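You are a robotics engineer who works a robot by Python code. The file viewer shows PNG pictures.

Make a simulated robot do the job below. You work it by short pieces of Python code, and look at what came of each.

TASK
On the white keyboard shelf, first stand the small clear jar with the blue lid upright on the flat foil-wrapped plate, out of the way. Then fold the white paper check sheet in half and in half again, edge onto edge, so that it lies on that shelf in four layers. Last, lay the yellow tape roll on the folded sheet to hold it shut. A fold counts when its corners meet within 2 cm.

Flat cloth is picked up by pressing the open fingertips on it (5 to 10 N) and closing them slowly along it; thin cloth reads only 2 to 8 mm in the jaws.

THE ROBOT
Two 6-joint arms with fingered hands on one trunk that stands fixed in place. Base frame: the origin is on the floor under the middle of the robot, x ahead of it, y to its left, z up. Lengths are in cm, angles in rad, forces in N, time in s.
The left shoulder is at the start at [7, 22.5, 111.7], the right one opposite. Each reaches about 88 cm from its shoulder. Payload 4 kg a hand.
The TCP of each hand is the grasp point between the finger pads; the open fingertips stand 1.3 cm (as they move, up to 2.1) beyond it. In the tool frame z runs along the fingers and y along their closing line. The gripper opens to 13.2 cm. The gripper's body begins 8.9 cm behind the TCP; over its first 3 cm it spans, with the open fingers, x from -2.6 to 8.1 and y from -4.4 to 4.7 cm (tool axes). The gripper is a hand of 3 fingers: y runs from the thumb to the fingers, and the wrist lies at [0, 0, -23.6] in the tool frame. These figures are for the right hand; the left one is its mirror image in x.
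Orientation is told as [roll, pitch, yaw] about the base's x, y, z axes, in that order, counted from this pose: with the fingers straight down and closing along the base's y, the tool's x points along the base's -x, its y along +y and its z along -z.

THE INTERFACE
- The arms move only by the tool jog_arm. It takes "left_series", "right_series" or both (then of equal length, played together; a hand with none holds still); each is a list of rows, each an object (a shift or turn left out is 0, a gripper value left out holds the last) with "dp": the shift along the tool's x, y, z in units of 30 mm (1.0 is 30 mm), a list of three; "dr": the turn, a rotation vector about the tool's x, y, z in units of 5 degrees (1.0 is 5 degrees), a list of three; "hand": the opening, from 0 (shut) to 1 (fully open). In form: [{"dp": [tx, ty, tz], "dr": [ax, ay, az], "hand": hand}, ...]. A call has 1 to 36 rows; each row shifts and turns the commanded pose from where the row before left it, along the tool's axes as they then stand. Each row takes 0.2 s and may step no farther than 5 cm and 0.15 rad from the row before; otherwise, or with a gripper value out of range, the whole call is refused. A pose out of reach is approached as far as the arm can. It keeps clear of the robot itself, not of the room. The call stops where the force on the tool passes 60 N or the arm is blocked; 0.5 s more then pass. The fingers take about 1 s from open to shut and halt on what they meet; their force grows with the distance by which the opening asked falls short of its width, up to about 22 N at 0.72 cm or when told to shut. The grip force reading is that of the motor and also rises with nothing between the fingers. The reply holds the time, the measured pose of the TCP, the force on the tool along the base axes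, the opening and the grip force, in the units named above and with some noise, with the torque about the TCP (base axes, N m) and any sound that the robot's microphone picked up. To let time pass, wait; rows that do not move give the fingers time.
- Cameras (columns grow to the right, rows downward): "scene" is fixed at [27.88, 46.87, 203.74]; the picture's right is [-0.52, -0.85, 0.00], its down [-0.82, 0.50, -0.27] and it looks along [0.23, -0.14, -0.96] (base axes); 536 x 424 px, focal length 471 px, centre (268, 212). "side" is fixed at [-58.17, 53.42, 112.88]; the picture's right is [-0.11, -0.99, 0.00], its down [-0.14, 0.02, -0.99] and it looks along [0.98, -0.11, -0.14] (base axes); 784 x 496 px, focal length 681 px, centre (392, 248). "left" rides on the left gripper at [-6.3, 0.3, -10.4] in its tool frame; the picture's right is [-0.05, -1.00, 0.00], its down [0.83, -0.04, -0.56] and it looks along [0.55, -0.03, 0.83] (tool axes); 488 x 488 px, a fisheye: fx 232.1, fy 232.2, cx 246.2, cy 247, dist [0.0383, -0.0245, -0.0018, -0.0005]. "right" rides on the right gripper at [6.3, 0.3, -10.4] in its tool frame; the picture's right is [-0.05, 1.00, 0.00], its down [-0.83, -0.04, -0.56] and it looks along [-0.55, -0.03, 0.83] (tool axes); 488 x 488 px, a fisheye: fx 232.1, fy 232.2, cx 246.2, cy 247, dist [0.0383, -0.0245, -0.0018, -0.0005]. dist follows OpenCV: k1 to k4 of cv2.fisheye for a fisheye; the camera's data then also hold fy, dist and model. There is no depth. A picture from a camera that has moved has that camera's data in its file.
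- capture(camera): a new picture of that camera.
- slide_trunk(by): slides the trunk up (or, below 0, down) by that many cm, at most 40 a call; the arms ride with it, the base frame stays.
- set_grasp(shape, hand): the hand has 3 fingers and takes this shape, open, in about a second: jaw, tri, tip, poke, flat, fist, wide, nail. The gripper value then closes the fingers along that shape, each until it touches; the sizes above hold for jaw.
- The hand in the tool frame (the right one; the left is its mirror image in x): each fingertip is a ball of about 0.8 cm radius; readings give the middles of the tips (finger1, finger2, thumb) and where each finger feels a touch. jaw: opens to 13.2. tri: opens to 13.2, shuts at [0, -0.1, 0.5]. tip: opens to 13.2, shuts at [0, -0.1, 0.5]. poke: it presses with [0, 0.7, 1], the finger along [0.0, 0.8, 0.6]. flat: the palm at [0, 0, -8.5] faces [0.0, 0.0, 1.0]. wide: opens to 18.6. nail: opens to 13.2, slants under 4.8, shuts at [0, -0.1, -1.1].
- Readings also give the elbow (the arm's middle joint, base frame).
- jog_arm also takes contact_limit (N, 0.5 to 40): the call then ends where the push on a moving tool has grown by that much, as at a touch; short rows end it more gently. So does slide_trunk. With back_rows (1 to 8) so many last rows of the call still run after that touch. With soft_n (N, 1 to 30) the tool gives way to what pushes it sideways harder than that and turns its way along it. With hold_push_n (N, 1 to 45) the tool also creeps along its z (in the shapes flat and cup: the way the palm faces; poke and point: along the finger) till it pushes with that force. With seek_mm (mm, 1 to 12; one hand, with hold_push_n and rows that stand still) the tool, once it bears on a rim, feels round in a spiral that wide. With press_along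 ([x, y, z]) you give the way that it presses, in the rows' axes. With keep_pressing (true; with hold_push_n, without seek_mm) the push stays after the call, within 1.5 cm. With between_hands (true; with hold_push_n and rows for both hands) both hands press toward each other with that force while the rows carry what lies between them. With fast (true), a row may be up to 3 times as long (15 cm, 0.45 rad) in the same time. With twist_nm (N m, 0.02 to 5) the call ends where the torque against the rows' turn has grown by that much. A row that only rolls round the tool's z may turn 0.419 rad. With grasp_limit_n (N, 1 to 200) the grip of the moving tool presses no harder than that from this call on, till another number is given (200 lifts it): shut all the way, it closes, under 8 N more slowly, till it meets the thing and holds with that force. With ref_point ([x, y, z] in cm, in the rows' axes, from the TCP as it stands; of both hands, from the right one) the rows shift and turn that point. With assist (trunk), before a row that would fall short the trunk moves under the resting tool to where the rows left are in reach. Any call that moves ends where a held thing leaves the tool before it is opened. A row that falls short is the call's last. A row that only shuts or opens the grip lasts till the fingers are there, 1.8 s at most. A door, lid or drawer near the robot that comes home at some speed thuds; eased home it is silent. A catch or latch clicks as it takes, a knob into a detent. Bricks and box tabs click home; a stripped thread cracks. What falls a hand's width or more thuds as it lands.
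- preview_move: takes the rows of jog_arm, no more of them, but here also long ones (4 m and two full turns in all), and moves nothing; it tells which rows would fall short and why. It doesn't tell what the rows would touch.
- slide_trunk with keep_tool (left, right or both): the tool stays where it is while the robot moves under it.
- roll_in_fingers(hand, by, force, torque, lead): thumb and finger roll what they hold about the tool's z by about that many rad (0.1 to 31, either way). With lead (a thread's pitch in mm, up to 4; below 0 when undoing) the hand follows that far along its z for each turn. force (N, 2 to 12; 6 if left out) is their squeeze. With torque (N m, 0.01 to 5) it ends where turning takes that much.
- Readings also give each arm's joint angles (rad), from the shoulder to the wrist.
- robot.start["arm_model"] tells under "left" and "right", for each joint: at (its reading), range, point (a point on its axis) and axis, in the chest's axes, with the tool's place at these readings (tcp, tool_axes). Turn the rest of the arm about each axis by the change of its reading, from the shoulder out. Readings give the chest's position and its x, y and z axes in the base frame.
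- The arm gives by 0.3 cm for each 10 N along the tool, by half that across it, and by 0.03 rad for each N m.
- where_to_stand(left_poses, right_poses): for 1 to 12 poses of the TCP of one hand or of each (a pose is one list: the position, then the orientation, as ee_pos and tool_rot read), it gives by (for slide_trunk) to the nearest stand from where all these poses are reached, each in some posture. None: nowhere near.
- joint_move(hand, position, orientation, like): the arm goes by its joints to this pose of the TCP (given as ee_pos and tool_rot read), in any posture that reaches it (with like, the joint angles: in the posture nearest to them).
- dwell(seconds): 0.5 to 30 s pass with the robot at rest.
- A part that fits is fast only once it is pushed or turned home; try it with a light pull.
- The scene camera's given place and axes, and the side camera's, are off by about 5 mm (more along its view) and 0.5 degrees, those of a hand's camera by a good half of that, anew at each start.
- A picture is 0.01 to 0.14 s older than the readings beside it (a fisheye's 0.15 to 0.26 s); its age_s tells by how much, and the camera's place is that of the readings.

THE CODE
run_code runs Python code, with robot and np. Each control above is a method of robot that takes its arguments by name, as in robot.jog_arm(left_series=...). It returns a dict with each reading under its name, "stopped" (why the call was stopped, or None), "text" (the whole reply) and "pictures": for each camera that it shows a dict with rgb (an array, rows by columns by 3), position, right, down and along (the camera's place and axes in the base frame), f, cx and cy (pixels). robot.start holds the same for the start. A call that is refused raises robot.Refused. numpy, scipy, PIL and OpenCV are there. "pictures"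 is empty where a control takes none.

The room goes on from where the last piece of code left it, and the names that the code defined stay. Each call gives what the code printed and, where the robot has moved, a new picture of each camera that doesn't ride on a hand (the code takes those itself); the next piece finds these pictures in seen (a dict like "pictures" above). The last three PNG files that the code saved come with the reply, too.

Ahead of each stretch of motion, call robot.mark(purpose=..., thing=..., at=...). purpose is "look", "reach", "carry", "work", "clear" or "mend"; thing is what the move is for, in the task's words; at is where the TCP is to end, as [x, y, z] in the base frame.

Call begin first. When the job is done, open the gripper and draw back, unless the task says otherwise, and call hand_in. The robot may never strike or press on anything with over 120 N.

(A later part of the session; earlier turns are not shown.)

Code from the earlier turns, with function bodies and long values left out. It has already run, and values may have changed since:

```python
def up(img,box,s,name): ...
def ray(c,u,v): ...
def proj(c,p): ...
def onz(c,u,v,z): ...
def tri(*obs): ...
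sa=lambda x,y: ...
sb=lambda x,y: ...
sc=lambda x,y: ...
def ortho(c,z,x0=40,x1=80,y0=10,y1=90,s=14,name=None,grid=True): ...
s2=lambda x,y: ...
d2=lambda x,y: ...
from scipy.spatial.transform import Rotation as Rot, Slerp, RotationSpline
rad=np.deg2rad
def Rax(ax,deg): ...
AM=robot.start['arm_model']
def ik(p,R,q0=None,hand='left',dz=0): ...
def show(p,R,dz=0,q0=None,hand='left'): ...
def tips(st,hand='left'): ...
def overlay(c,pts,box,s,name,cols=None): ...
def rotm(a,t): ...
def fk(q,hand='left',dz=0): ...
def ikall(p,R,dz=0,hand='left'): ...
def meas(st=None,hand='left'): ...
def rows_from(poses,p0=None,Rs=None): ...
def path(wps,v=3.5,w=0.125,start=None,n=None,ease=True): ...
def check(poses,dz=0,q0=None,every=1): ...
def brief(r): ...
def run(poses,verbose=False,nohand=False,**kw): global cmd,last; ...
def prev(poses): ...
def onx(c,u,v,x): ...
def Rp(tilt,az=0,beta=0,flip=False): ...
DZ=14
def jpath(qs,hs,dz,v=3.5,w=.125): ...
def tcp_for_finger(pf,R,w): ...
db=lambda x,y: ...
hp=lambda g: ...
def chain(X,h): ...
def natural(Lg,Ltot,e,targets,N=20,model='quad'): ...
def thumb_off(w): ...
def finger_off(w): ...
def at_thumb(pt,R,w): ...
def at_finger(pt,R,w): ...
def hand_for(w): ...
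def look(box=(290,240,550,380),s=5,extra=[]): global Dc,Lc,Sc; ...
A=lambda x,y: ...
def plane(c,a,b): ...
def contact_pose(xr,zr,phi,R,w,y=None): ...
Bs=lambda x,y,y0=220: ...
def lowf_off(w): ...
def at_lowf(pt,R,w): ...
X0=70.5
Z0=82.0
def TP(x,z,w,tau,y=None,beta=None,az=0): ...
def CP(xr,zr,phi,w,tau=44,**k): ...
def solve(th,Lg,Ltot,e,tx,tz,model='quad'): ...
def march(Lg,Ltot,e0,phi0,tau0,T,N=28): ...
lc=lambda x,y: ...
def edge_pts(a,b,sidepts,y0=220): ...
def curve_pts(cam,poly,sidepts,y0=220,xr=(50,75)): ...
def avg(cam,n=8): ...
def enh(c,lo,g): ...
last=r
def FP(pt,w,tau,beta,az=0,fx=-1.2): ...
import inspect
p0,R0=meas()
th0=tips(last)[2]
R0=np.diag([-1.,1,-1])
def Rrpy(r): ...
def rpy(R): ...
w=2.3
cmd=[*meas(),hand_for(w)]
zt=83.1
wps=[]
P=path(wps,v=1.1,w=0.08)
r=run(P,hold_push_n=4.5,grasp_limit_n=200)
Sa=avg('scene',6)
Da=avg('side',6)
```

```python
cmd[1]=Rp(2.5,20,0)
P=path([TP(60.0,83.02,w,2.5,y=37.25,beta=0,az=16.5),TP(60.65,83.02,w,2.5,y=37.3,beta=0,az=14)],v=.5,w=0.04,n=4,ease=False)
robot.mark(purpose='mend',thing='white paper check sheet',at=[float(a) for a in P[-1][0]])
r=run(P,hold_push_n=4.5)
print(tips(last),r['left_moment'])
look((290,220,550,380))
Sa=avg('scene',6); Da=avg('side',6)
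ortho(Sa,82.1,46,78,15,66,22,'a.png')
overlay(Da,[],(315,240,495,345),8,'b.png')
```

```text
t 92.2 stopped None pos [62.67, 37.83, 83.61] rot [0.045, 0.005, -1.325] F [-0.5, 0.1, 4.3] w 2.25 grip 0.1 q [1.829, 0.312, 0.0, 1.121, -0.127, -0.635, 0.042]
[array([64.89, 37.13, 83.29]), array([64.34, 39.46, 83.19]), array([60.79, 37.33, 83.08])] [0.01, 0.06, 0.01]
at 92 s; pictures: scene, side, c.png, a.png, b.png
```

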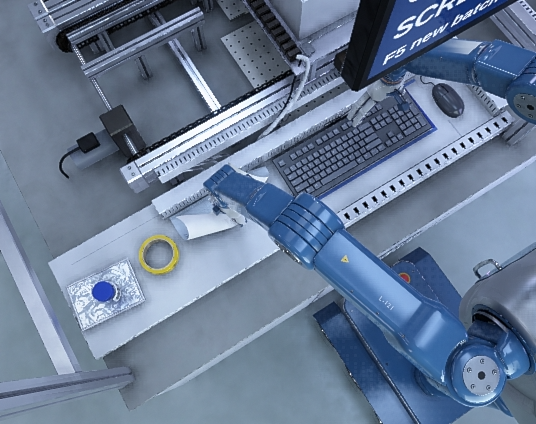

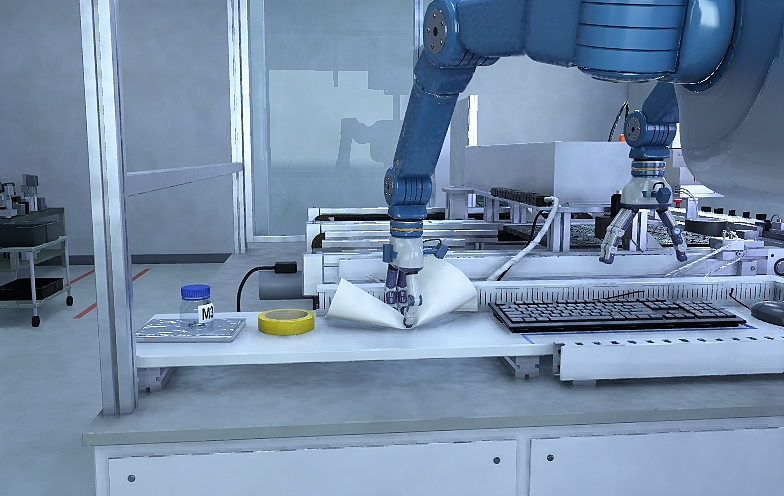

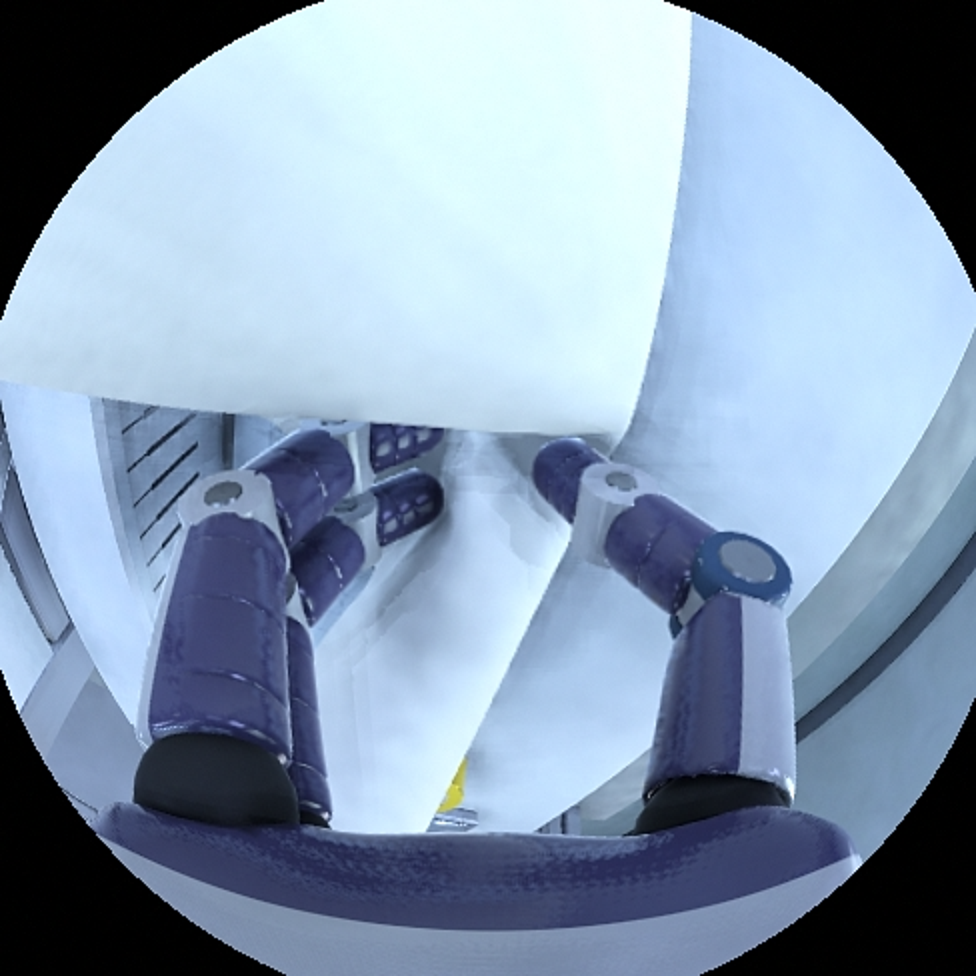

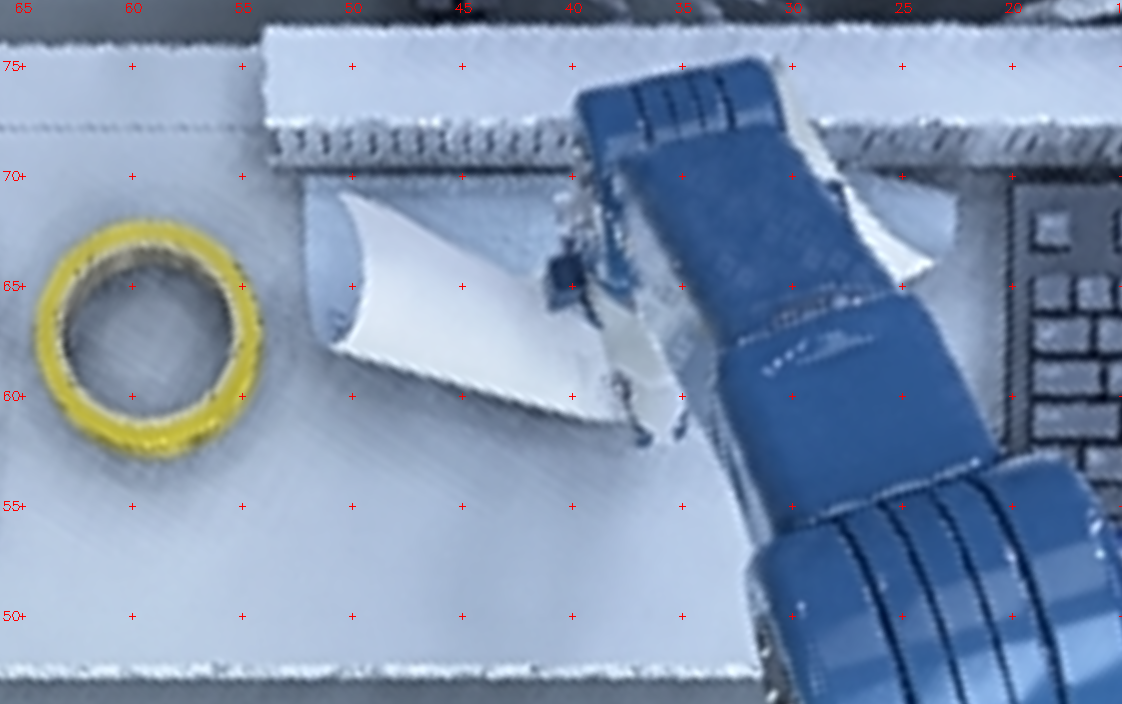

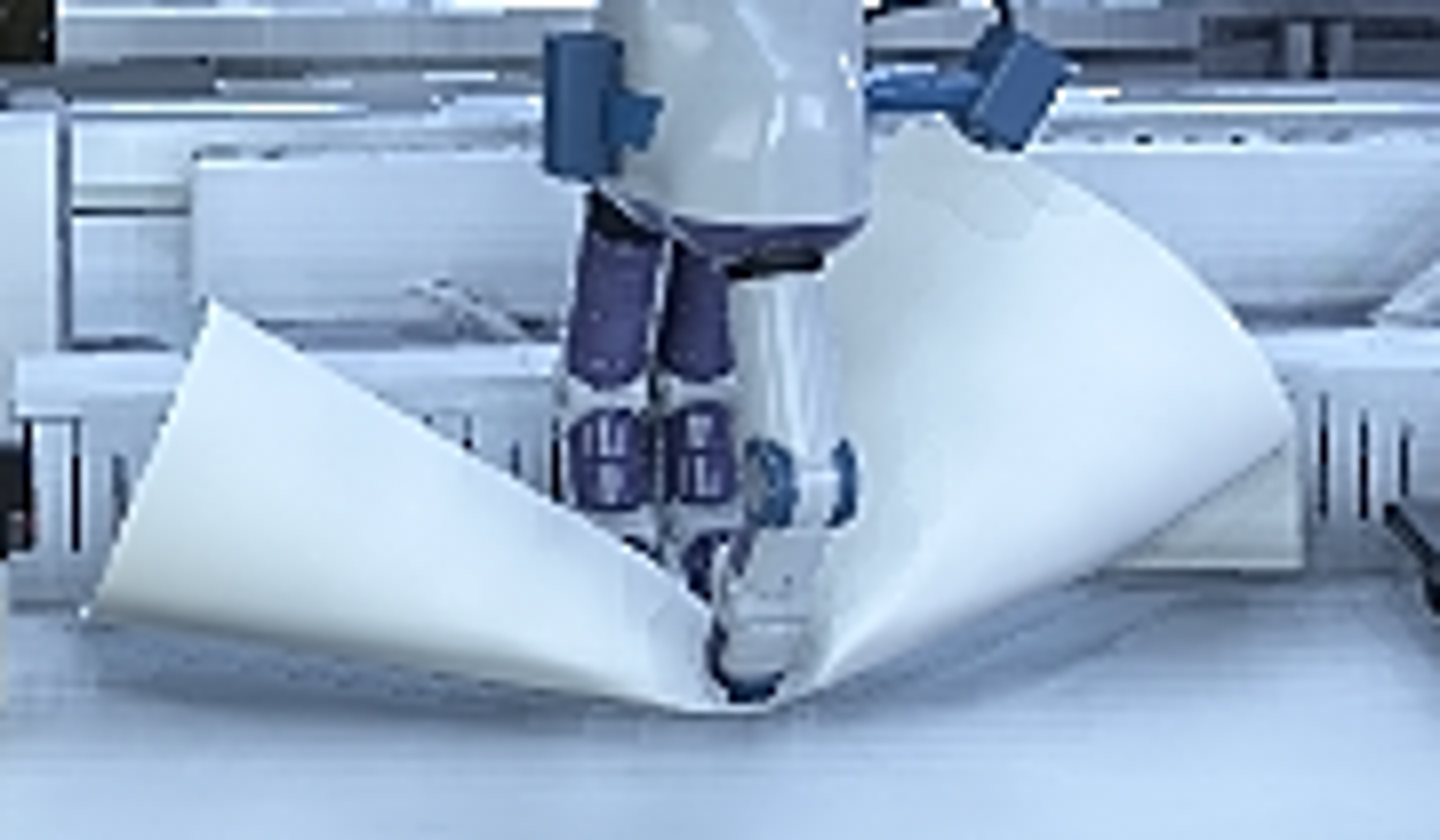

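```python
cmd[1]=Rp(2.5,14,0)
K=[((64.65,37.15,84.1),2.25,2.5,14),((64.15,37.2,85.05),1.6,3,16),((63.5,37.3,85.9),0.9,3,25),((62.8,37.5,86.6),0.4,2,45),((62.15,37.8,87.05),0.4,1,70),((61.6,38.0,87.2),0.4,0,90)]
wps=[FP(pt,w_,tau,0,az_) for pt,w_,tau,az_ in K]
P=path(wps,v=0.6,w=0.11)
# opening in a few clear steps
hs=np.interp(np.arange(len(P)),[0,2,6,99],[2.25,2.25,0.4,0.4])
P=[(p_,R_,hand_for(h_)) for (p_,R_,_),h_ in zip(P,hs)]
print(len(P),hs.round(2)); check(P,DZ,every=5)
robot.mark(purpose='work',thing='white paper check sheet',at=[float(a) for a in P[-1][0]])
r=run(P)
print(tips(last),r['left_moment'])
look((290,220,550,380))
Sa=avg('scene',6); Da=avg('side',6)
ortho(Sa,82.1,46,78,15,66,22,'a.png')
overlay(Da,[],(315,240,495,345),8,'b.png')
```

```text
18 [2.25 2.25 2.25 1.79 1.32 0.86 0.4  0.4  0.4  0.4  0.4  0.4  0.4  0.4  0.4  0.4  0.4  0.4 ]
0 [62.63 37.83 83.8 ] q [ 1.85  0.32  1.15 -0.13 -0.63  0.04] dq 0.03 e 0.00 elb [ 40.  33. 130.] wr [ 62.  38. 107.]
5 [61.86 37.86 86.31] q [ 1.94  0.34  1.26 -0.21 -0.61  0.29] dq 0.11 e 0.00 elb [ 39.  33. 133.] wr [ 61.  37. 110.]
10 [61.01 37.52 87.26] q [ 1.97  0.33  1.29 -0.24 -0.64  0.82] dq 0.10 e 0.00 elb [ 39.  33. 134.] wr [ 61.  37. 111.]
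15 [60.48 37.1  87.64] q [ 1.99  0.34  1.3  -0.22 -0.66  1.32] dq 0.10 e 0.00 elb [ 39.  33. 135.] wr [ 60.  37. 111.]
17 [60.4  37.02 87.68] q [ 1.99  0.34  1.3  -0.21 -0.66  1.43] dq 0.03 e 0.00 elb [ 39.  33. 135.] wr [ 60.  37. 111.]
time: 94.0
left_ee_pos: [62.05, 37.97, 85.97]
left_tool_rot: [0.051, -0.002, -1.16]
left_force: [0.1, 0.3, -0.5]
left_moment: [-0.01, -0.01, 0.04]
left_gripper_width: 0.5
left_grasp_force: 22.2
left_shape: jaw
left_fingertips: [[-1.16, 0.44, 0.23], [1.19, 0.33, 0.29], [-0.06, -0.31, -0.05]]
left_joint angles: [1.92, 0.332, 0.0, 1.223, -0.185, -0.616, 0.243]
left_elbow: [36.91, 33.12, 133.49]
right_ee_pos: [64.24, -8.21, 93.79]
right_tool_rot: [-0.008, -0.001, -0.013]
right_force: [0.1, 0.8, 1.0]
right_moment: [-0.02, 0.0, 0.02]
right_gripper_width: 13.2
right_grasp_force: 0.0
right_shape: jaw
right_fingertips: [[1.19, 7.37, 0.55], [-1.25, 7.39, 0.52], [-0.05, -7.51, 0.43]]
right_joint angles: [2.025, -0.302, 0.0, 1.131, 0.155, -0.866, -1.386]
right_elbow: [36.02, -12.98, 136.62]
left joints allow a turn about the tool's z of: [3.142, -2.793]
trunk travel left (down, up): [-79.1, 4.9]
chest position: [2.52, 0.0, 125.71]
chest axes: [[0.9998, 0.0, -0.0195], [0.0, 1.0, -0.0002], [0.0195, 0.0002, 0.9998]]
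stopped in row 8 (left hand): the held thing left the tool; the commanded pose is now the measured one
[array([62.93, 37.09, 85.77]), array([61.89, 39.2 , 85.69]), array([61.79, 37.79, 86.  ])] [-0.01, -0.01, 0.04]
at 95 s; pictures: scene, side, c.png, a.png, b.png
```

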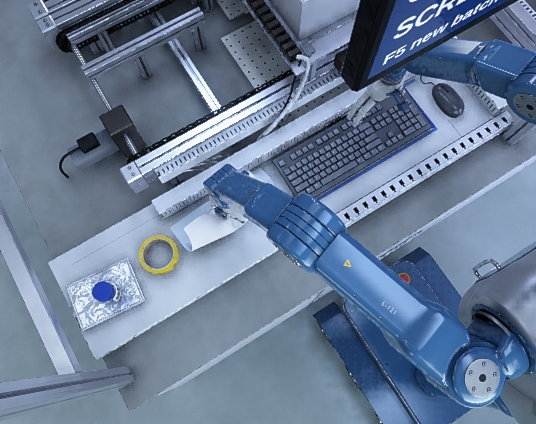

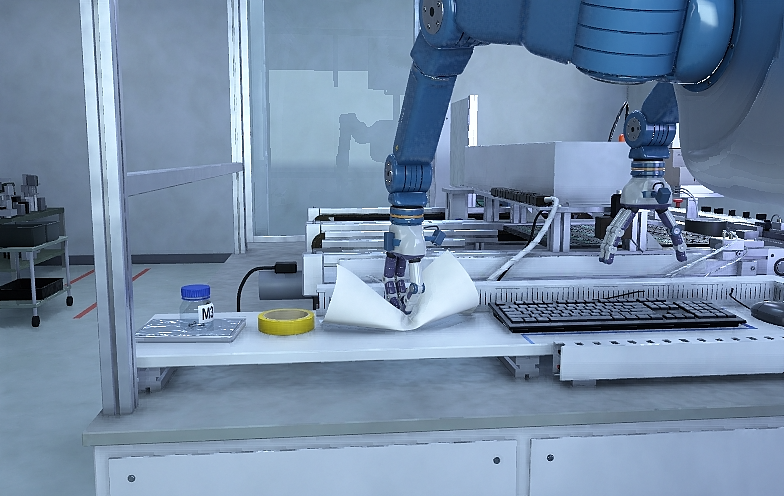

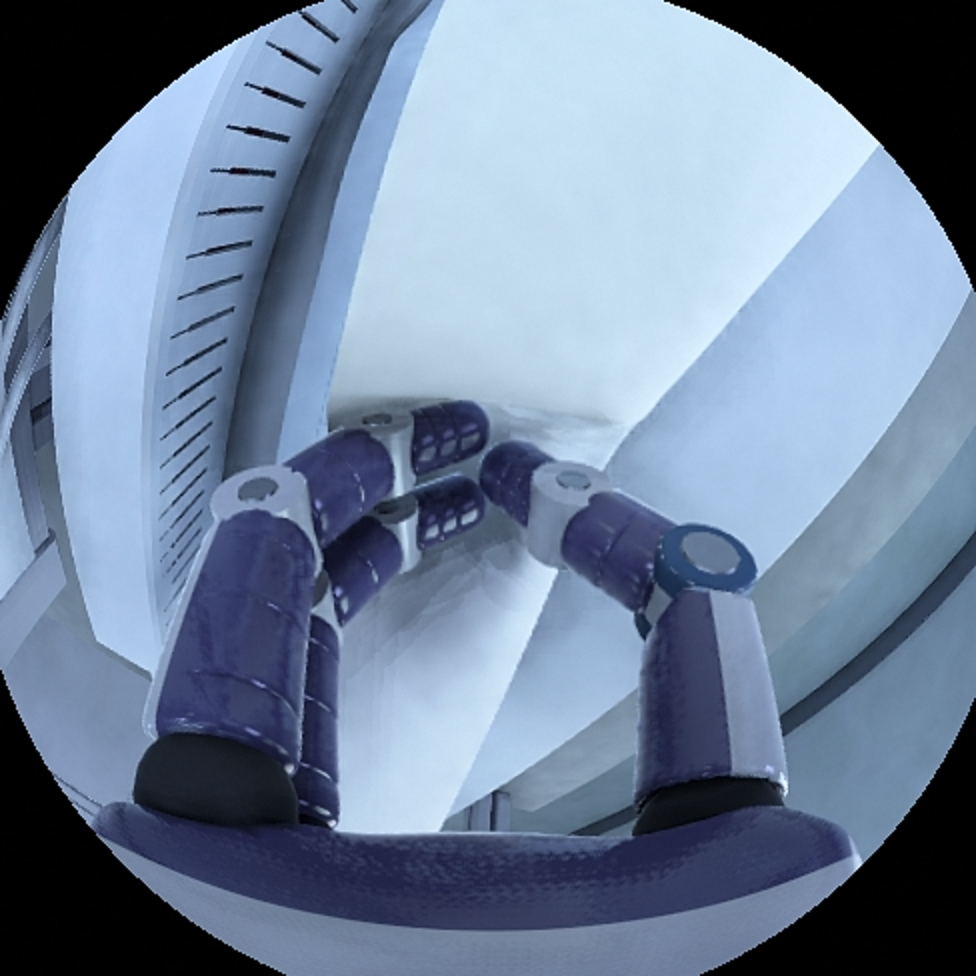

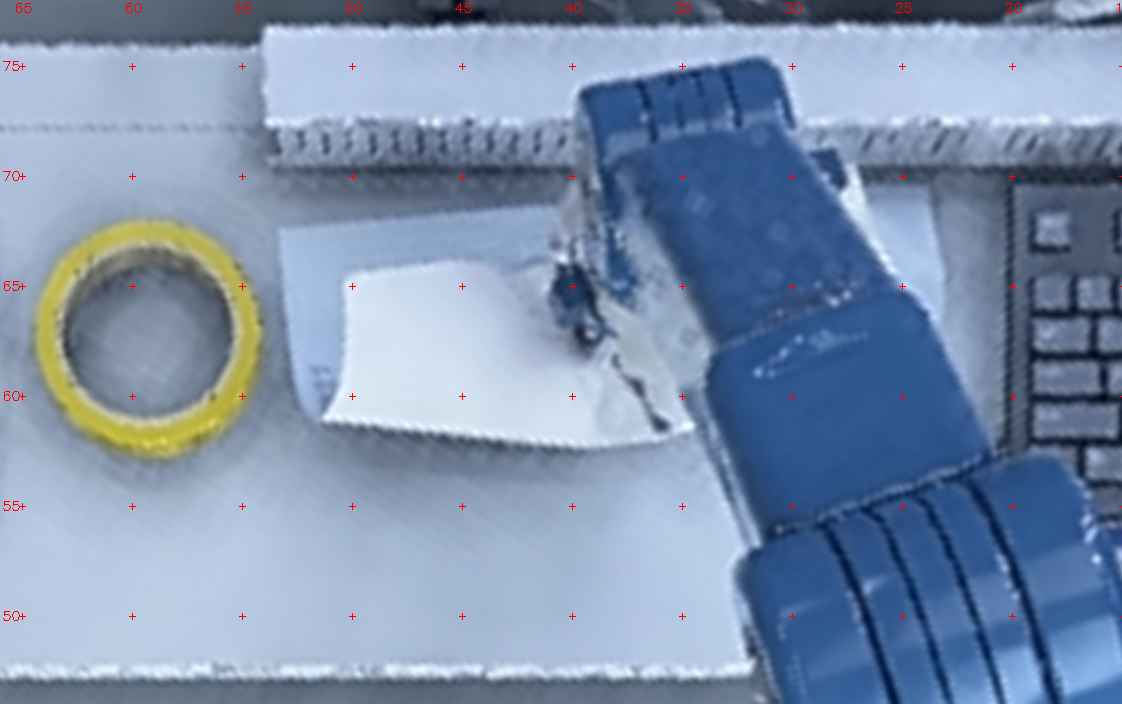

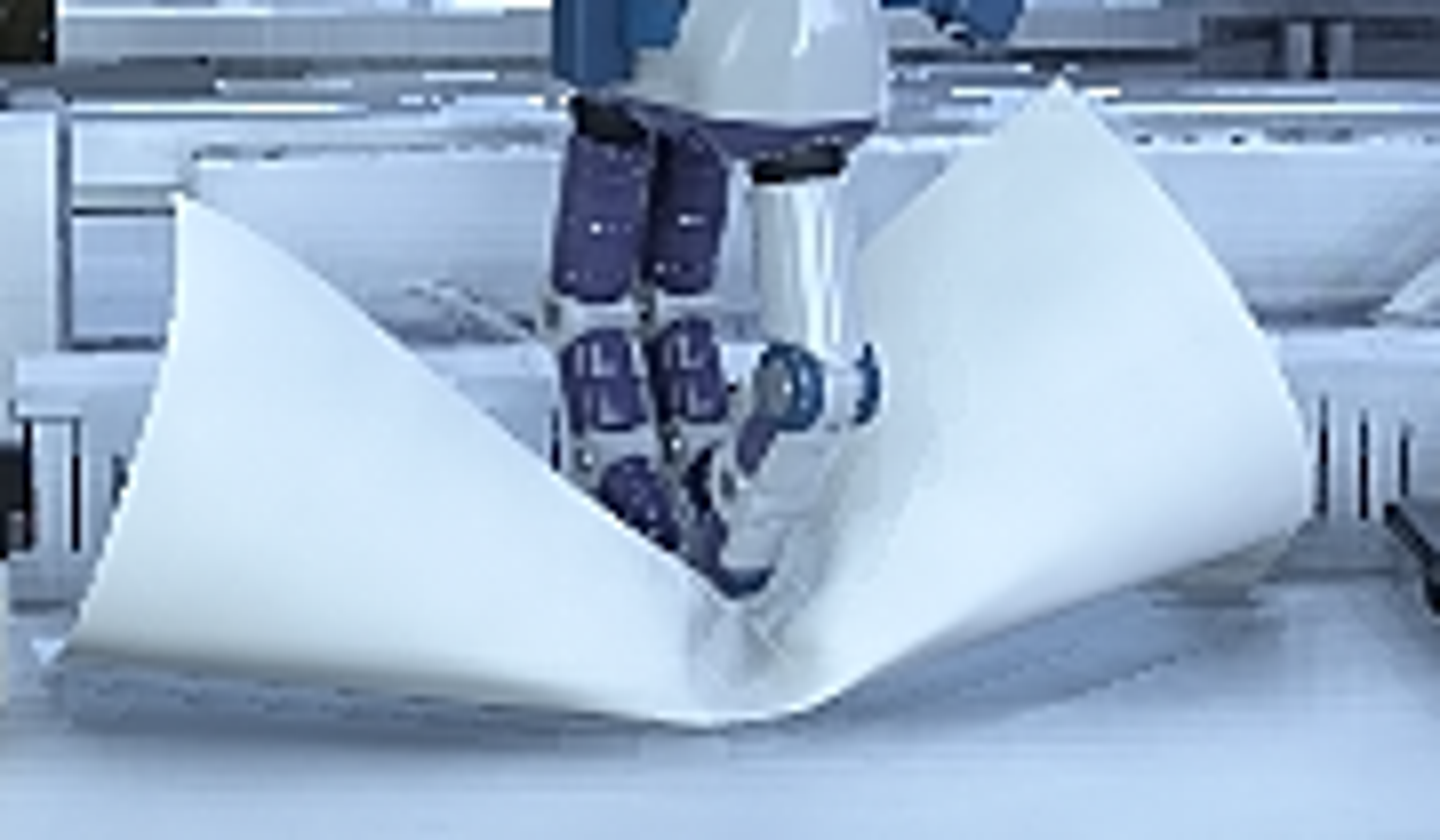

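```python
cmd=[*meas(),hand_for(1.0)]
K=[((63.3,37.0,86.2),1.0,1,38),((63.2,36.9,86.7),1.0,-3,60),((62.7,36.8,87.1),1.0,-7,90)]
wps=[FP(pt,w_,tau,0,az_) for pt,w_,tau,az_ in K]
P=path(wps,v=0.6,w=0.11)
print(len(P)); check(P,DZ,every=5)
robot.mark(purpose='work',thing='white paper check sheet',at=[float(a) for a in P[-1][0]])
r=run(P)
print(tips(last),r['left_moment'])
def look2():
    global Sa,Da
    look((290,220,550,380))
    Sa=avg('scene',6); Da=avg('side',6)
    ortho(Sa,82.1,44,78,15,66,22,'a.png')
    overlay(Da,[],(315,240,495,345),8,'b.png')
look2()
```

```text
13
0 [61.95 37.83 86.08] q [ 1.93  0.33  1.24 -0.2  -0.62  0.29] dq 0.04 e 0.00 elb [ 39.  33. 133.] wr [ 61.  37. 110.]
5 [61.54 36.6  87.11] q [ 1.93  0.32  1.2  -0.13 -0.73  0.73] dq 0.08 e 0.00 elb [ 40.  33. 133.] wr [ 62.  37. 111.]
10 [61.51 35.75 87.65] q [ 1.95  0.35  1.2  -0.03 -0.75  1.16] dq 0.09 e 0.00 elb [ 39.  33. 133.] wr [ 62.  38. 111.]
12 [61.5  35.59 87.73] q [ 1.95  0.35  1.21 -0.01 -0.74  1.25] dq 0.03 e 0.00 elb [ 39.  34. 133.] wr [ 61.  38. 111.]
t 98.1 stopped None pos [61.38, 35.5, 87.71] rot [-0.12, -0.001, -0.004] F [0.7, -0.2, 0.0] w 1.06 grip 0.2 q [1.943, 0.346, 0.0, 1.201, -0.005, -0.74, 1.248]
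[array([62.58, 36.61, 87.04]), array([60.21, 36.8 , 87.05]), array([61.44, 34.08, 87.53])] [0.0, 0.05, 0.04]
at 98 s; pictures: scene, side, c.png, a.png, b.png
```

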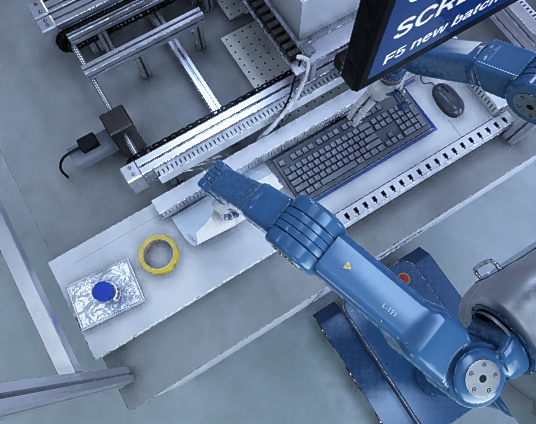

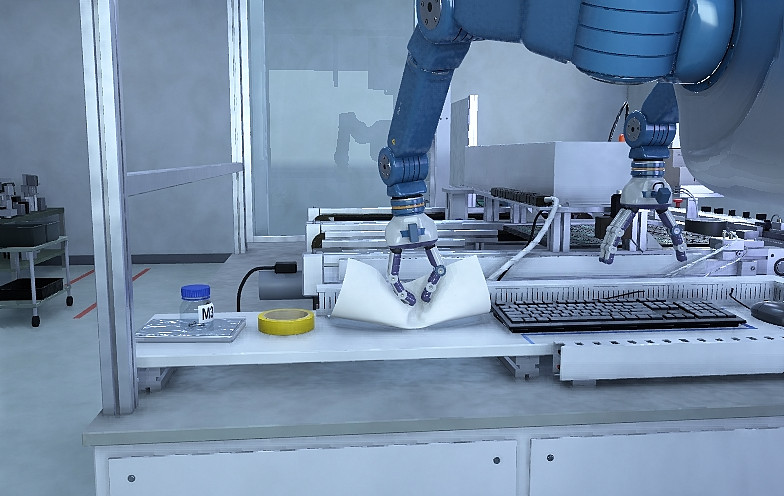

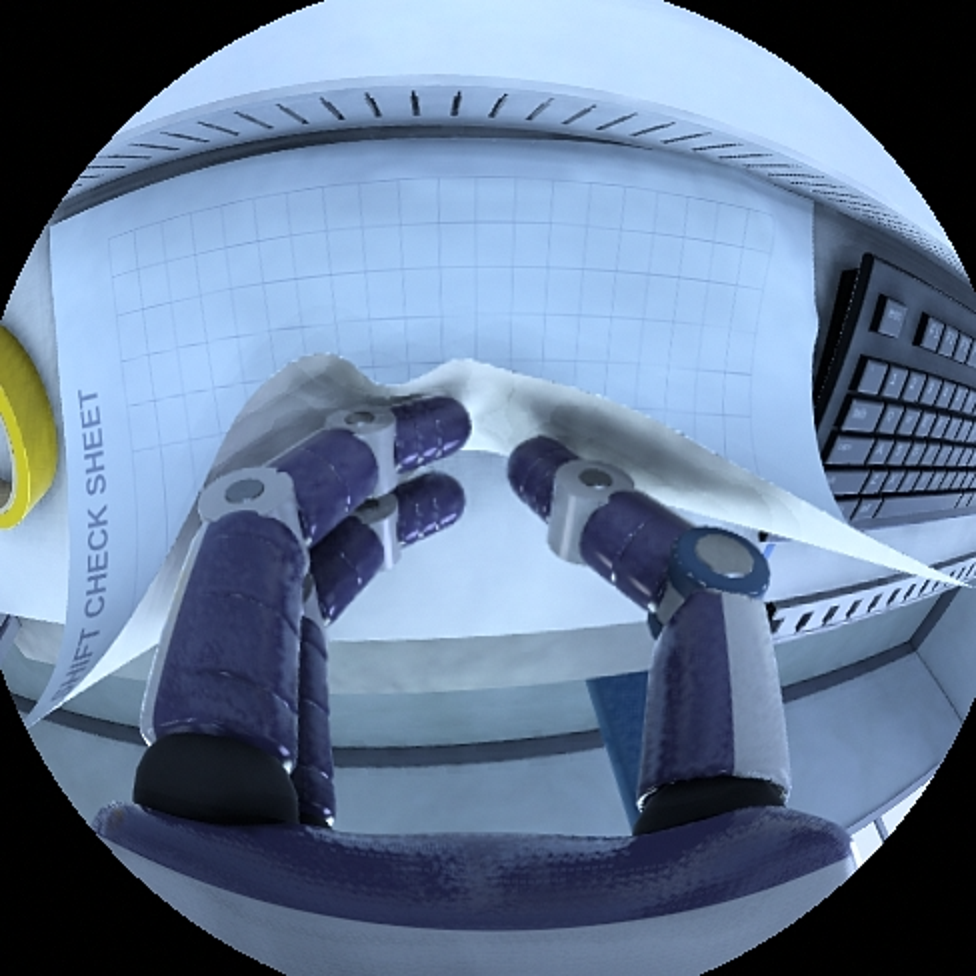

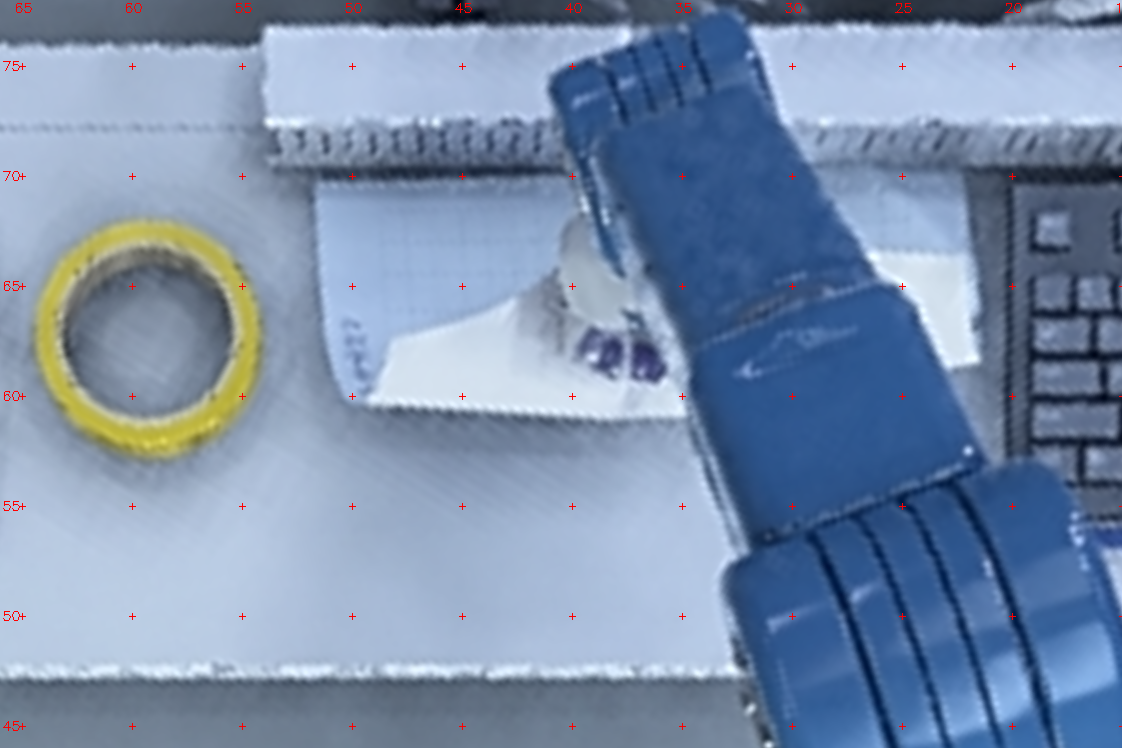

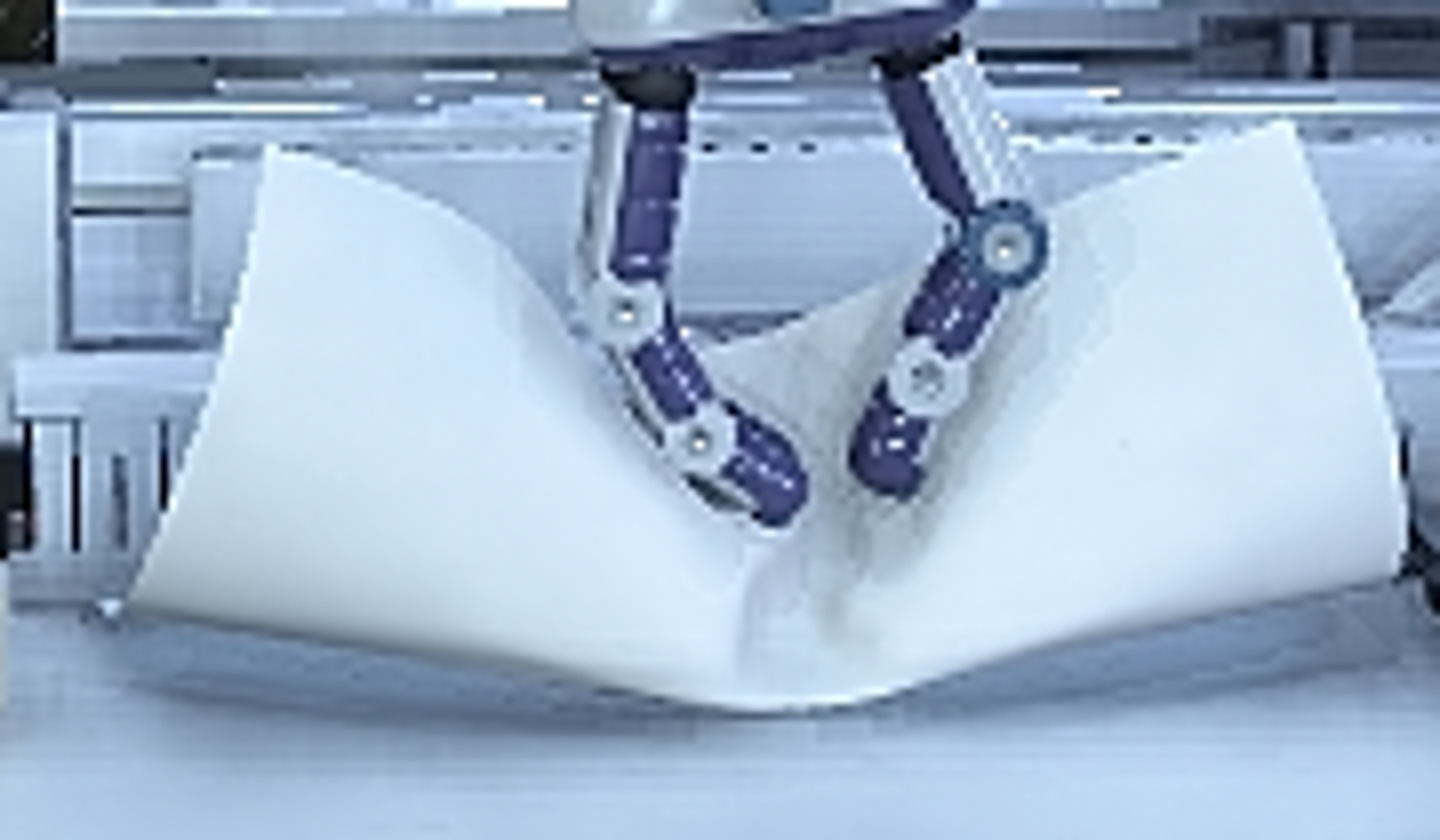

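```python
print(AM['right']['range']); print(AM['left']['range'])
def RR(tilt_y,tilt_x=0,az=0):
    # right hand: tool z leaning toward +y by tilt_y, toward +x by tilt_x, spun by az
    return Rax('x',tilt_y)@Rax('y',-tilt_x)@Rax('z',az)@np.diag([-1.,1,-1])
qr=np.array(last['right_joint angles'])
for dz_ in [14,5,-5,-15]:
  for ty in [0,25,45,60]:
    best=None
    for tx_ in [0,20]:
      for yy in np.arange(8,44,2.):
        q_,e_=ik(np.array([66,yy,83.5]),RR(ty,tx_),qr,'right',dz_)
        if e_<0.1 and (best is None or yy>best[0]): best=(yy,tx_,q_.round(2))
    print(dz_,ty,best)
```

```text
[[-1.15192, 2.96706], [-0.40143, 2.56563], [0.0, 0.0], [0.03491, 2.51327], [-2.86234, 2.86234], [-2.00713, 2.00713], [-3.00197, 3.00197]]
[[-1.15192, 2.96706], [-0.40143, 2.56563], [0.0, 0.0], [0.03491, 2.51327], [-2.86234, 2.86234], [-2.00713, 2.00713], [-3.00197, 3.00197]]
14 0 None
14 25 (np.float64(10.0), 0, array([ 1.44, -0.37,  0.  ,  0.38,  0.44, -0.94, -1.46]))
14 45 (np.float64(12.0), 0, array([ 1.32, -0.28,  0.  ,  0.3 ,  0.86, -0.97, -1.79]))
14 60 (np.float64(18.0), 20, array([ 1.46, -0.39,  0.  ,  0.83,  1.91, -0.69, -2.69]))
5 0 None
5 25 (np.float64(10.0), 0, array([ 1.77, -0.4 ,  0.  ,  0.72,  0.6 , -0.93, -1.52]))
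5 45 (np.float64(18.0), 0, array([ 1.58, -0.4 ,  0.  ,  0.5 ,  0.93, -0.95, -1.7 ]))
5 60 (np.float64(20.0), 0, array([ 1.33, -0.35,  0.  ,  0.19,  1.09, -1.05, -1.79]))
-5 0 None
-5 25 (np.float64(8.0), 0, array([ 2.02, -0.38,  0.  ,  0.87,  0.67, -1.04, -1.54]))
-5 45 (np.float64(16.0), 0, array([ 1.9 , -0.4 ,  0.  ,  0.8 ,  1.05, -1.01, -1.75]))
-5 60 (np.float64(20.0), 0, array([ 1.77, -0.39,  0.  ,  0.71,  1.32, -1.04, -1.93]))
-15 0 None
-15 25 (np.float64(10.0), 0, array([ 2.11, -0.4 ,  0.  ,  0.7 ,  0.63, -1.25, -1.38]))
-15 45 (np.float64(16.0), 0, array([ 2.07, -0.39,  0.  ,  0.78,  1.03, -1.14, -1.61]))
-15 60 (np.float64(20.0), 0, array([ 1.99, -0.4 ,  0.  ,  0.78,  1.33, -1.12, -1.8 ]))
at 98 s; pictures: none, as the robot has not moved
```

```python
La=avg('left',6)
overlay(enh(La,90,1.7),[],(60,130,440,330),4,'c.png')
ortho(La,82.0,52,74,17,57,32,'a.png')
```

```text
at 98 s; pictures: c.png, a.png
```

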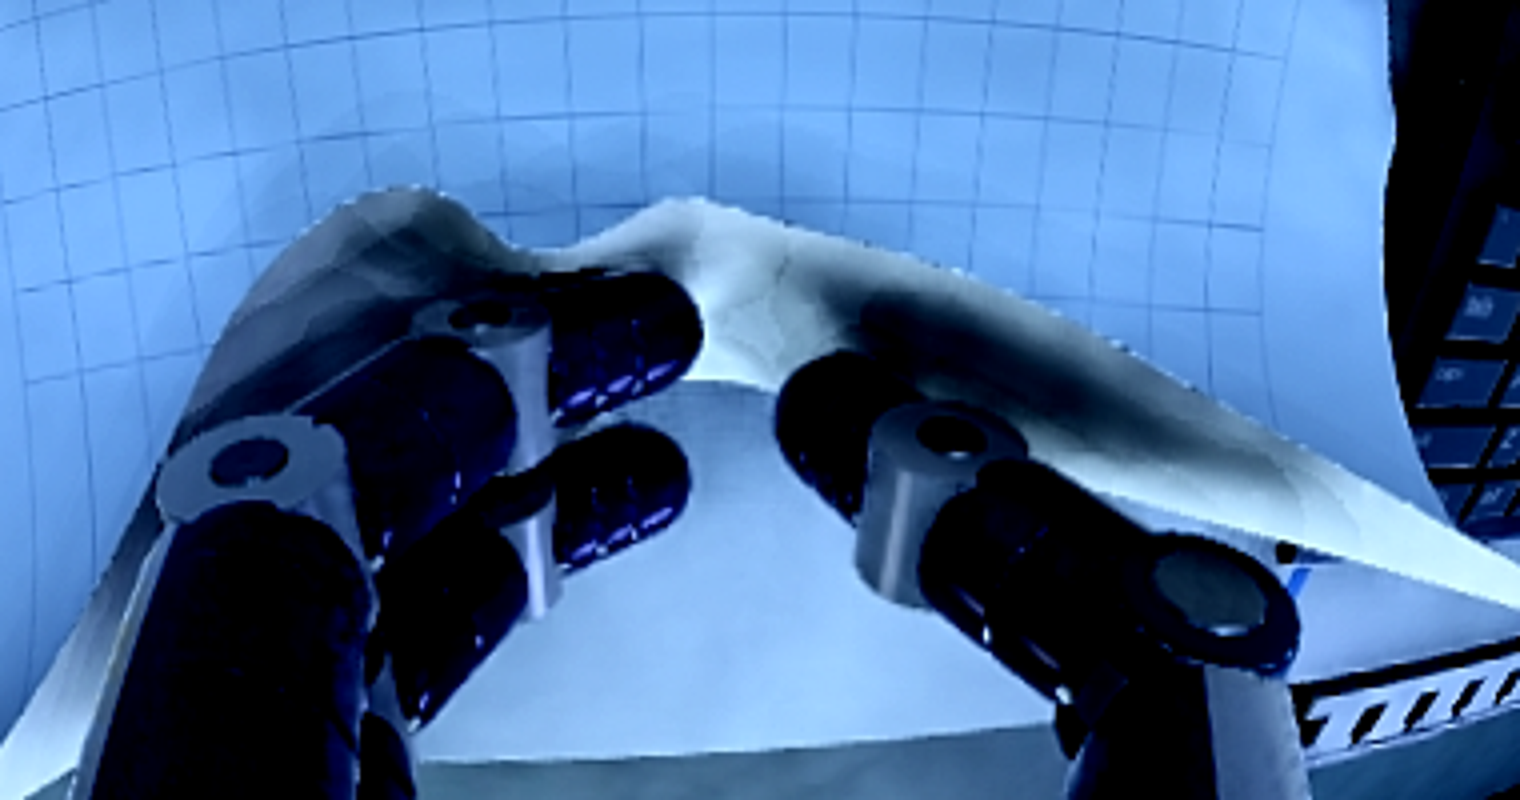

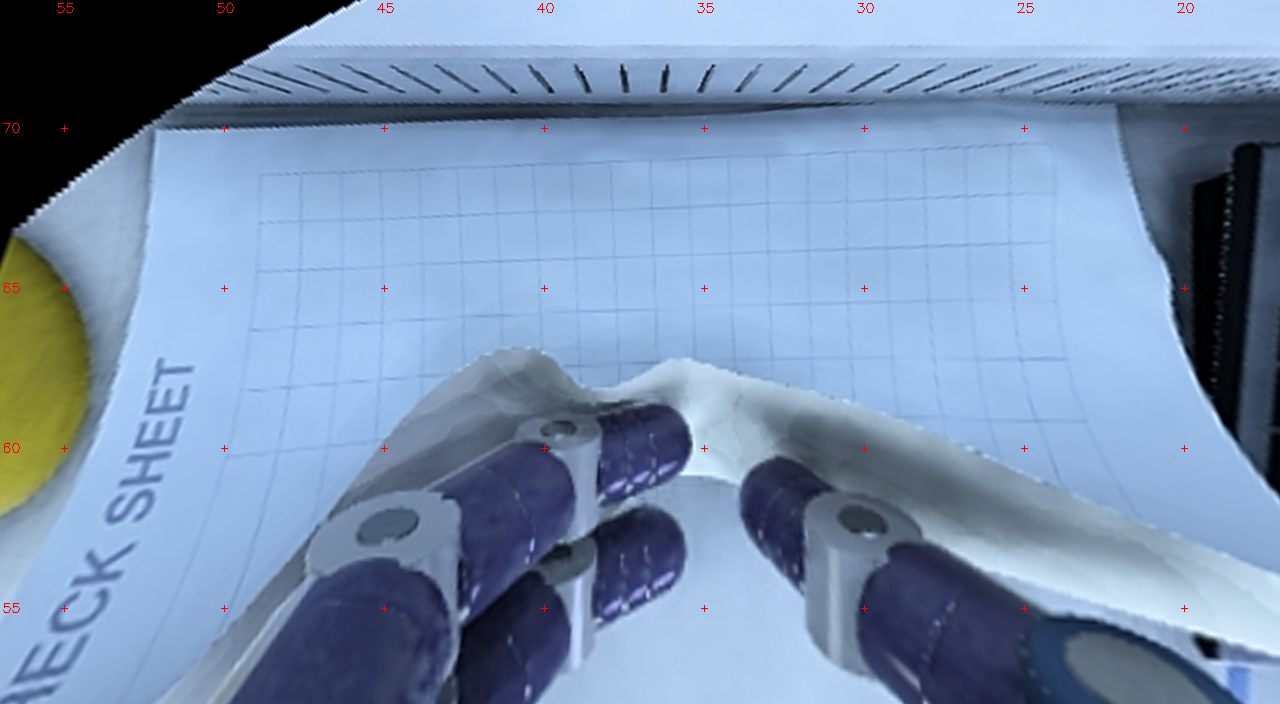

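```python
def march2(T,e0,mu=45,Lg=7.5,Ltot=21.,N=42,th=None,show=True):
    if th is None:
        s_=(np.arange(N)+.5)*Ltot/N; th=np.clip((s_-8)/5.5,0,1)*rad(105)
    e=e0; phi=None; out=[]
    for (x,z) in T:
        ph=105 if phi is None else phi; e_base=e
        def f(eb):
            nonlocal th,ph
            for _ in range(3):
                ee=eb+(0 if phi is None else .9*rad(ph-phi))
                th,k=solve(th,Lg,Ltot,ee,x+.9*np.sin(rad(ph))-X0,z+.9*np.cos(rad(ph))-Z0); ph=k['phi']
            return ee,k
        ee,k=f(e_base); n_=0
        while abs(k['slip'])>mu and n_<25:
            e_base+=.08*np.sign(k['slip']); ee,k=f(e_base); n_+=1
        e=ee; phi=ph; out.append(k)
        if show: print('ball',x,z,'e %.2f phi %.0f slip %.0f n %d F %.0f'%(e,phi,k['slip'],n_,np.hypot(k['H'],k['V'])),'edge (%.1f,%.1f)'%(k['x'][-1]+X0,k['z'][-1]+Z0),'apex x %.1f'%(k['x'].min()+X0),'lift %.2f'%k['z'][:int(8/Ltot*N)].max())
    return out
import time as _t; t0_=_t.time()
o=march2([(60.0,87.2),(59.8,86.6),(59.7,86),(59.7,85.5),(59.8,85),(60.1,84.5),(60.6,84),(61.0,83.6),(61.3,83.3)],6.0); print(_t.time()-t0_)
o=march2([(60.5,87.2),(60.5,86.6),(60.5,86),(60.6,85.5),(60.8,85),(61.1,84.5),(61.4,84),(61.7,83.6),(61.9,83.3)],6.0)
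```

```text
ball 60.0 87.2 e 6.00 phi 131 slip 21 n 0 F 77 edge (64.8,91.0) apex x 59.5 lift 0.00
ball 59.8 86.6 e 6.10 phi 137 slip 19 n 0 F 106 edge (65.1,89.9) apex x 59.2 lift 0.00
ball 59.7 86 e 6.22 phi 146 slip 16 n 0 F 147 edge (65.5,88.5) apex x 58.9 lift 0.01
ball 59.7 85.5 e 6.33 phi 155 slip 12 n 0 F 196 edge (66.0,87.1) apex x 58.7 lift 0.01
ball 59.8 85 e 6.45 phi 166 slip 7 n 0 F 258 edge (66.4,85.3) apex x 58.6 lift 0.02
ball 60.1 84.5 e 6.61 phi 182 slip -1 n 0 F 330 edge (66.7,83.0) apex x 58.6 lift 0.02
ball 60.6 84 e 6.76 phi 197 slip -8 n 0 F 400 edge (67.1,82.0) apex x 58.8 lift 0.02
ball 61.0 83.6 e 6.86 phi 205 slip -12 n 0 F 446 edge (67.4,82.0) apex x 58.9 lift 0.02
ball 61.3 83.3 e 6.93 phi 210 slip -15 n 0 F 488 edge (67.7,82.0) apex x 59.1 lift 0.02
1.7582263946533203
ball 60.5 87.2 e 6.00 phi 139 slip 17 n 0 F 78 edge (65.8,90.3) apex x 59.6 lift 0.00
ball 60.5 86.6 e 6.14 phi 148 slip 14 n 0 F 105 edge (66.3,88.8) apex x 59.4 lift 0.00
ball 60.5 86 e 6.27 phi 158 slip 10 n 0 F 142 edge (66.8,87.2) apex x 59.2 lift 0.00
ball 60.6 85.5 e 6.39 phi 168 slip 6 n 0 F 180 edge (67.1,85.6) apex x 59.1 lift 0.01
ball 60.8 85 e 6.53 phi 179 slip 0 n 0 F 222 edge (67.4,83.7) apex x 59.0 lift 0.01
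ball 61.1 84.5 e 6.70 phi 192 slip -6 n 0 F 271 edge (67.4,82.0) apex x 59.1 lift 0.01
ball 61.4 84 e 6.81 phi 202 slip -11 n 0 F 333 edge (67.8,82.0) apex x 59.2 lift 0.01
ball 61.7 83.6 e 6.91 phi 209 slip -14 n 0 F 375 edge (68.1,82.0) apex x 59.3 lift 0.02
ball 61.9 83.3 e 6.96 phi 212 slip -16 n 0 F 421 edge (68.3,82.0) apex x 59.4 lift 0.01
at 98 s; pictures: none, as the robot has not moved
```

```python
for e0,T_ in [(7.0,[(58.6,86),(59.2,85.8),(60,85.5),(60.8,85.1),(61.6,84.6),(62.3,84.1),(62.8,83.6),(63,83.3)]),
              (8.0,[(58.2,85),(58.9,84.9),(59.6,84.75),(60.3,84.55),(61,84.25),(61.5,83.9),(61.8,83.6),(61.9,83.3)]),
              (8.6,[(58.2,84.5),(58.9,84.45),(59.6,84.35),(60.2,84.15),(60.7,83.9),(61.1,83.6),(61.3,83.3)])]:
    print('e0',e0); o=march2(T_,e0)
```

```text
e0 7.0
ball 58.6 86 e 7.00 phi 100 slip 36 n 0 F 106 edge (60.8,92.8) apex x 59.3 lift 0.00
ball 59.2 85.8 e 7.24 phi 116 slip 29 n 0 F 142 edge (63.5,91.8) apex x 59.5 lift 0.00
ball 60 85.5 e 7.53 phi 137 slip 20 n 0 F 191 edge (66.6,89.5) apex x 59.7 lift 0.01
ball 60.8 85.1 e 7.79 phi 159 slip 10 n 0 F 247 edge (68.8,86.1) apex x 59.9 lift 0.01
ball 61.6 84.6 e 8.02 phi 181 slip -0 n 0 F 299 edge (69.6,82.5) apex x 60.1 lift 0.02
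ball 62.3 84.1 e 8.20 phi 197 slip -9 n 0 F 352 edge (70.2,82.0) apex x 60.4 lift 0.02
ball 62.8 83.6 e 8.34 phi 208 slip -14 n 0 F 412 edge (70.7,82.0) apex x 60.6 lift 0.02
ball 63 83.3 e 8.39 phi 211 slip -15 n 0 F 464 edge (70.9,82.0) apex x 60.7 lift 0.02
e0 8.0
ball 58.2 85 e 8.24 phi 4 slip 60 n 25 F 24 edge (50.2,85.1) apex x 50.2 lift 2.67
ball 58.9 84.9 e 8.79 phi 3 slip 41 n 7 F 19 edge (50.3,84.6) apex x 50.3 lift 2.75
ball 59.6 84.75 e 9.51 phi 3 slip 3 n 9 F 19 edge (50.4,83.8) apex x 50.4 lift 2.78
ball 60.3 84.55 e 10.05 phi -3 slip 43 n 8 F 20 edge (50.8,82.1) apex x 50.8 lift 3.04
ball 61 84.25 e 10.89 phi -1 slip 33 n 10 F 20 edge (50.6,82.0) apex x 50.6 lift 2.84
ball 61.5 83.9 e 11.58 phi 3 slip -19 n 8 F 23 edge (50.4,82.0) apex x 50.4 lift 2.52
ball 61.8 83.6 e 12.00 phi 4 slip -45 n 5 F 35 edge (50.2,82.0) apex x 50.2 lift 2.28
ball 61.9 83.3 e 12.13 phi 2 slip -8 n 2 F 19 edge (50.0,82.0) apex x 50.0 lift 2.06
e0 8.6
ball 58.2 84.5 e 8.36 phi 4 slip 50 n 25 F 22 edge (50.1,84.5) apex x 50.1 lift 2.28
ball 58.9 84.45 e 8.87 phi 1 slip 45 n 25 F 20 edge (50.2,83.7) apex x 50.2 lift 2.53
ball 59.6 84.35 e 9.61 phi 2 slip -3 n 9 F 20 edge (50.3,83.1) apex x 50.3 lift 2.53
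ball 60.2 84.15 e 10.24 phi 1 slip -28 n 8 F 27 edge (50.5,82.2) apex x 50.5 lift 2.49
ball 60.7 83.9 e 10.81 phi 2 slip -35 n 7 F 30 edge (50.4,82.0) apex x 50.4 lift 2.37
ball 61.1 83.6 e 11.15 phi -2 slip 64 n 25 F 25 edge (50.2,82.0) apex x 50.2 lift 2.35
ball 61.3 83.3 e 11.51 phi 0 slip 26 n 4 F 18 edge (50.0,82.0) apex x 50.0 lift 2.02
at 98 s; pictures: none, as the robot has not moved
```

```python
La=avg('left',10)
overlay(enh(La,70,1.5),[],(110,160,290,250),8,'c.png')
overlay(enh(La,120,2.2),[],(290,80,480,310),5,'b.png')
Da=avg('side',12)
overlay(enh(Da,130,2.2),[],(380,290,450,340),18,'a.png')
```

```text
at 98 s; pictures: c.png, b.png, a.png
```

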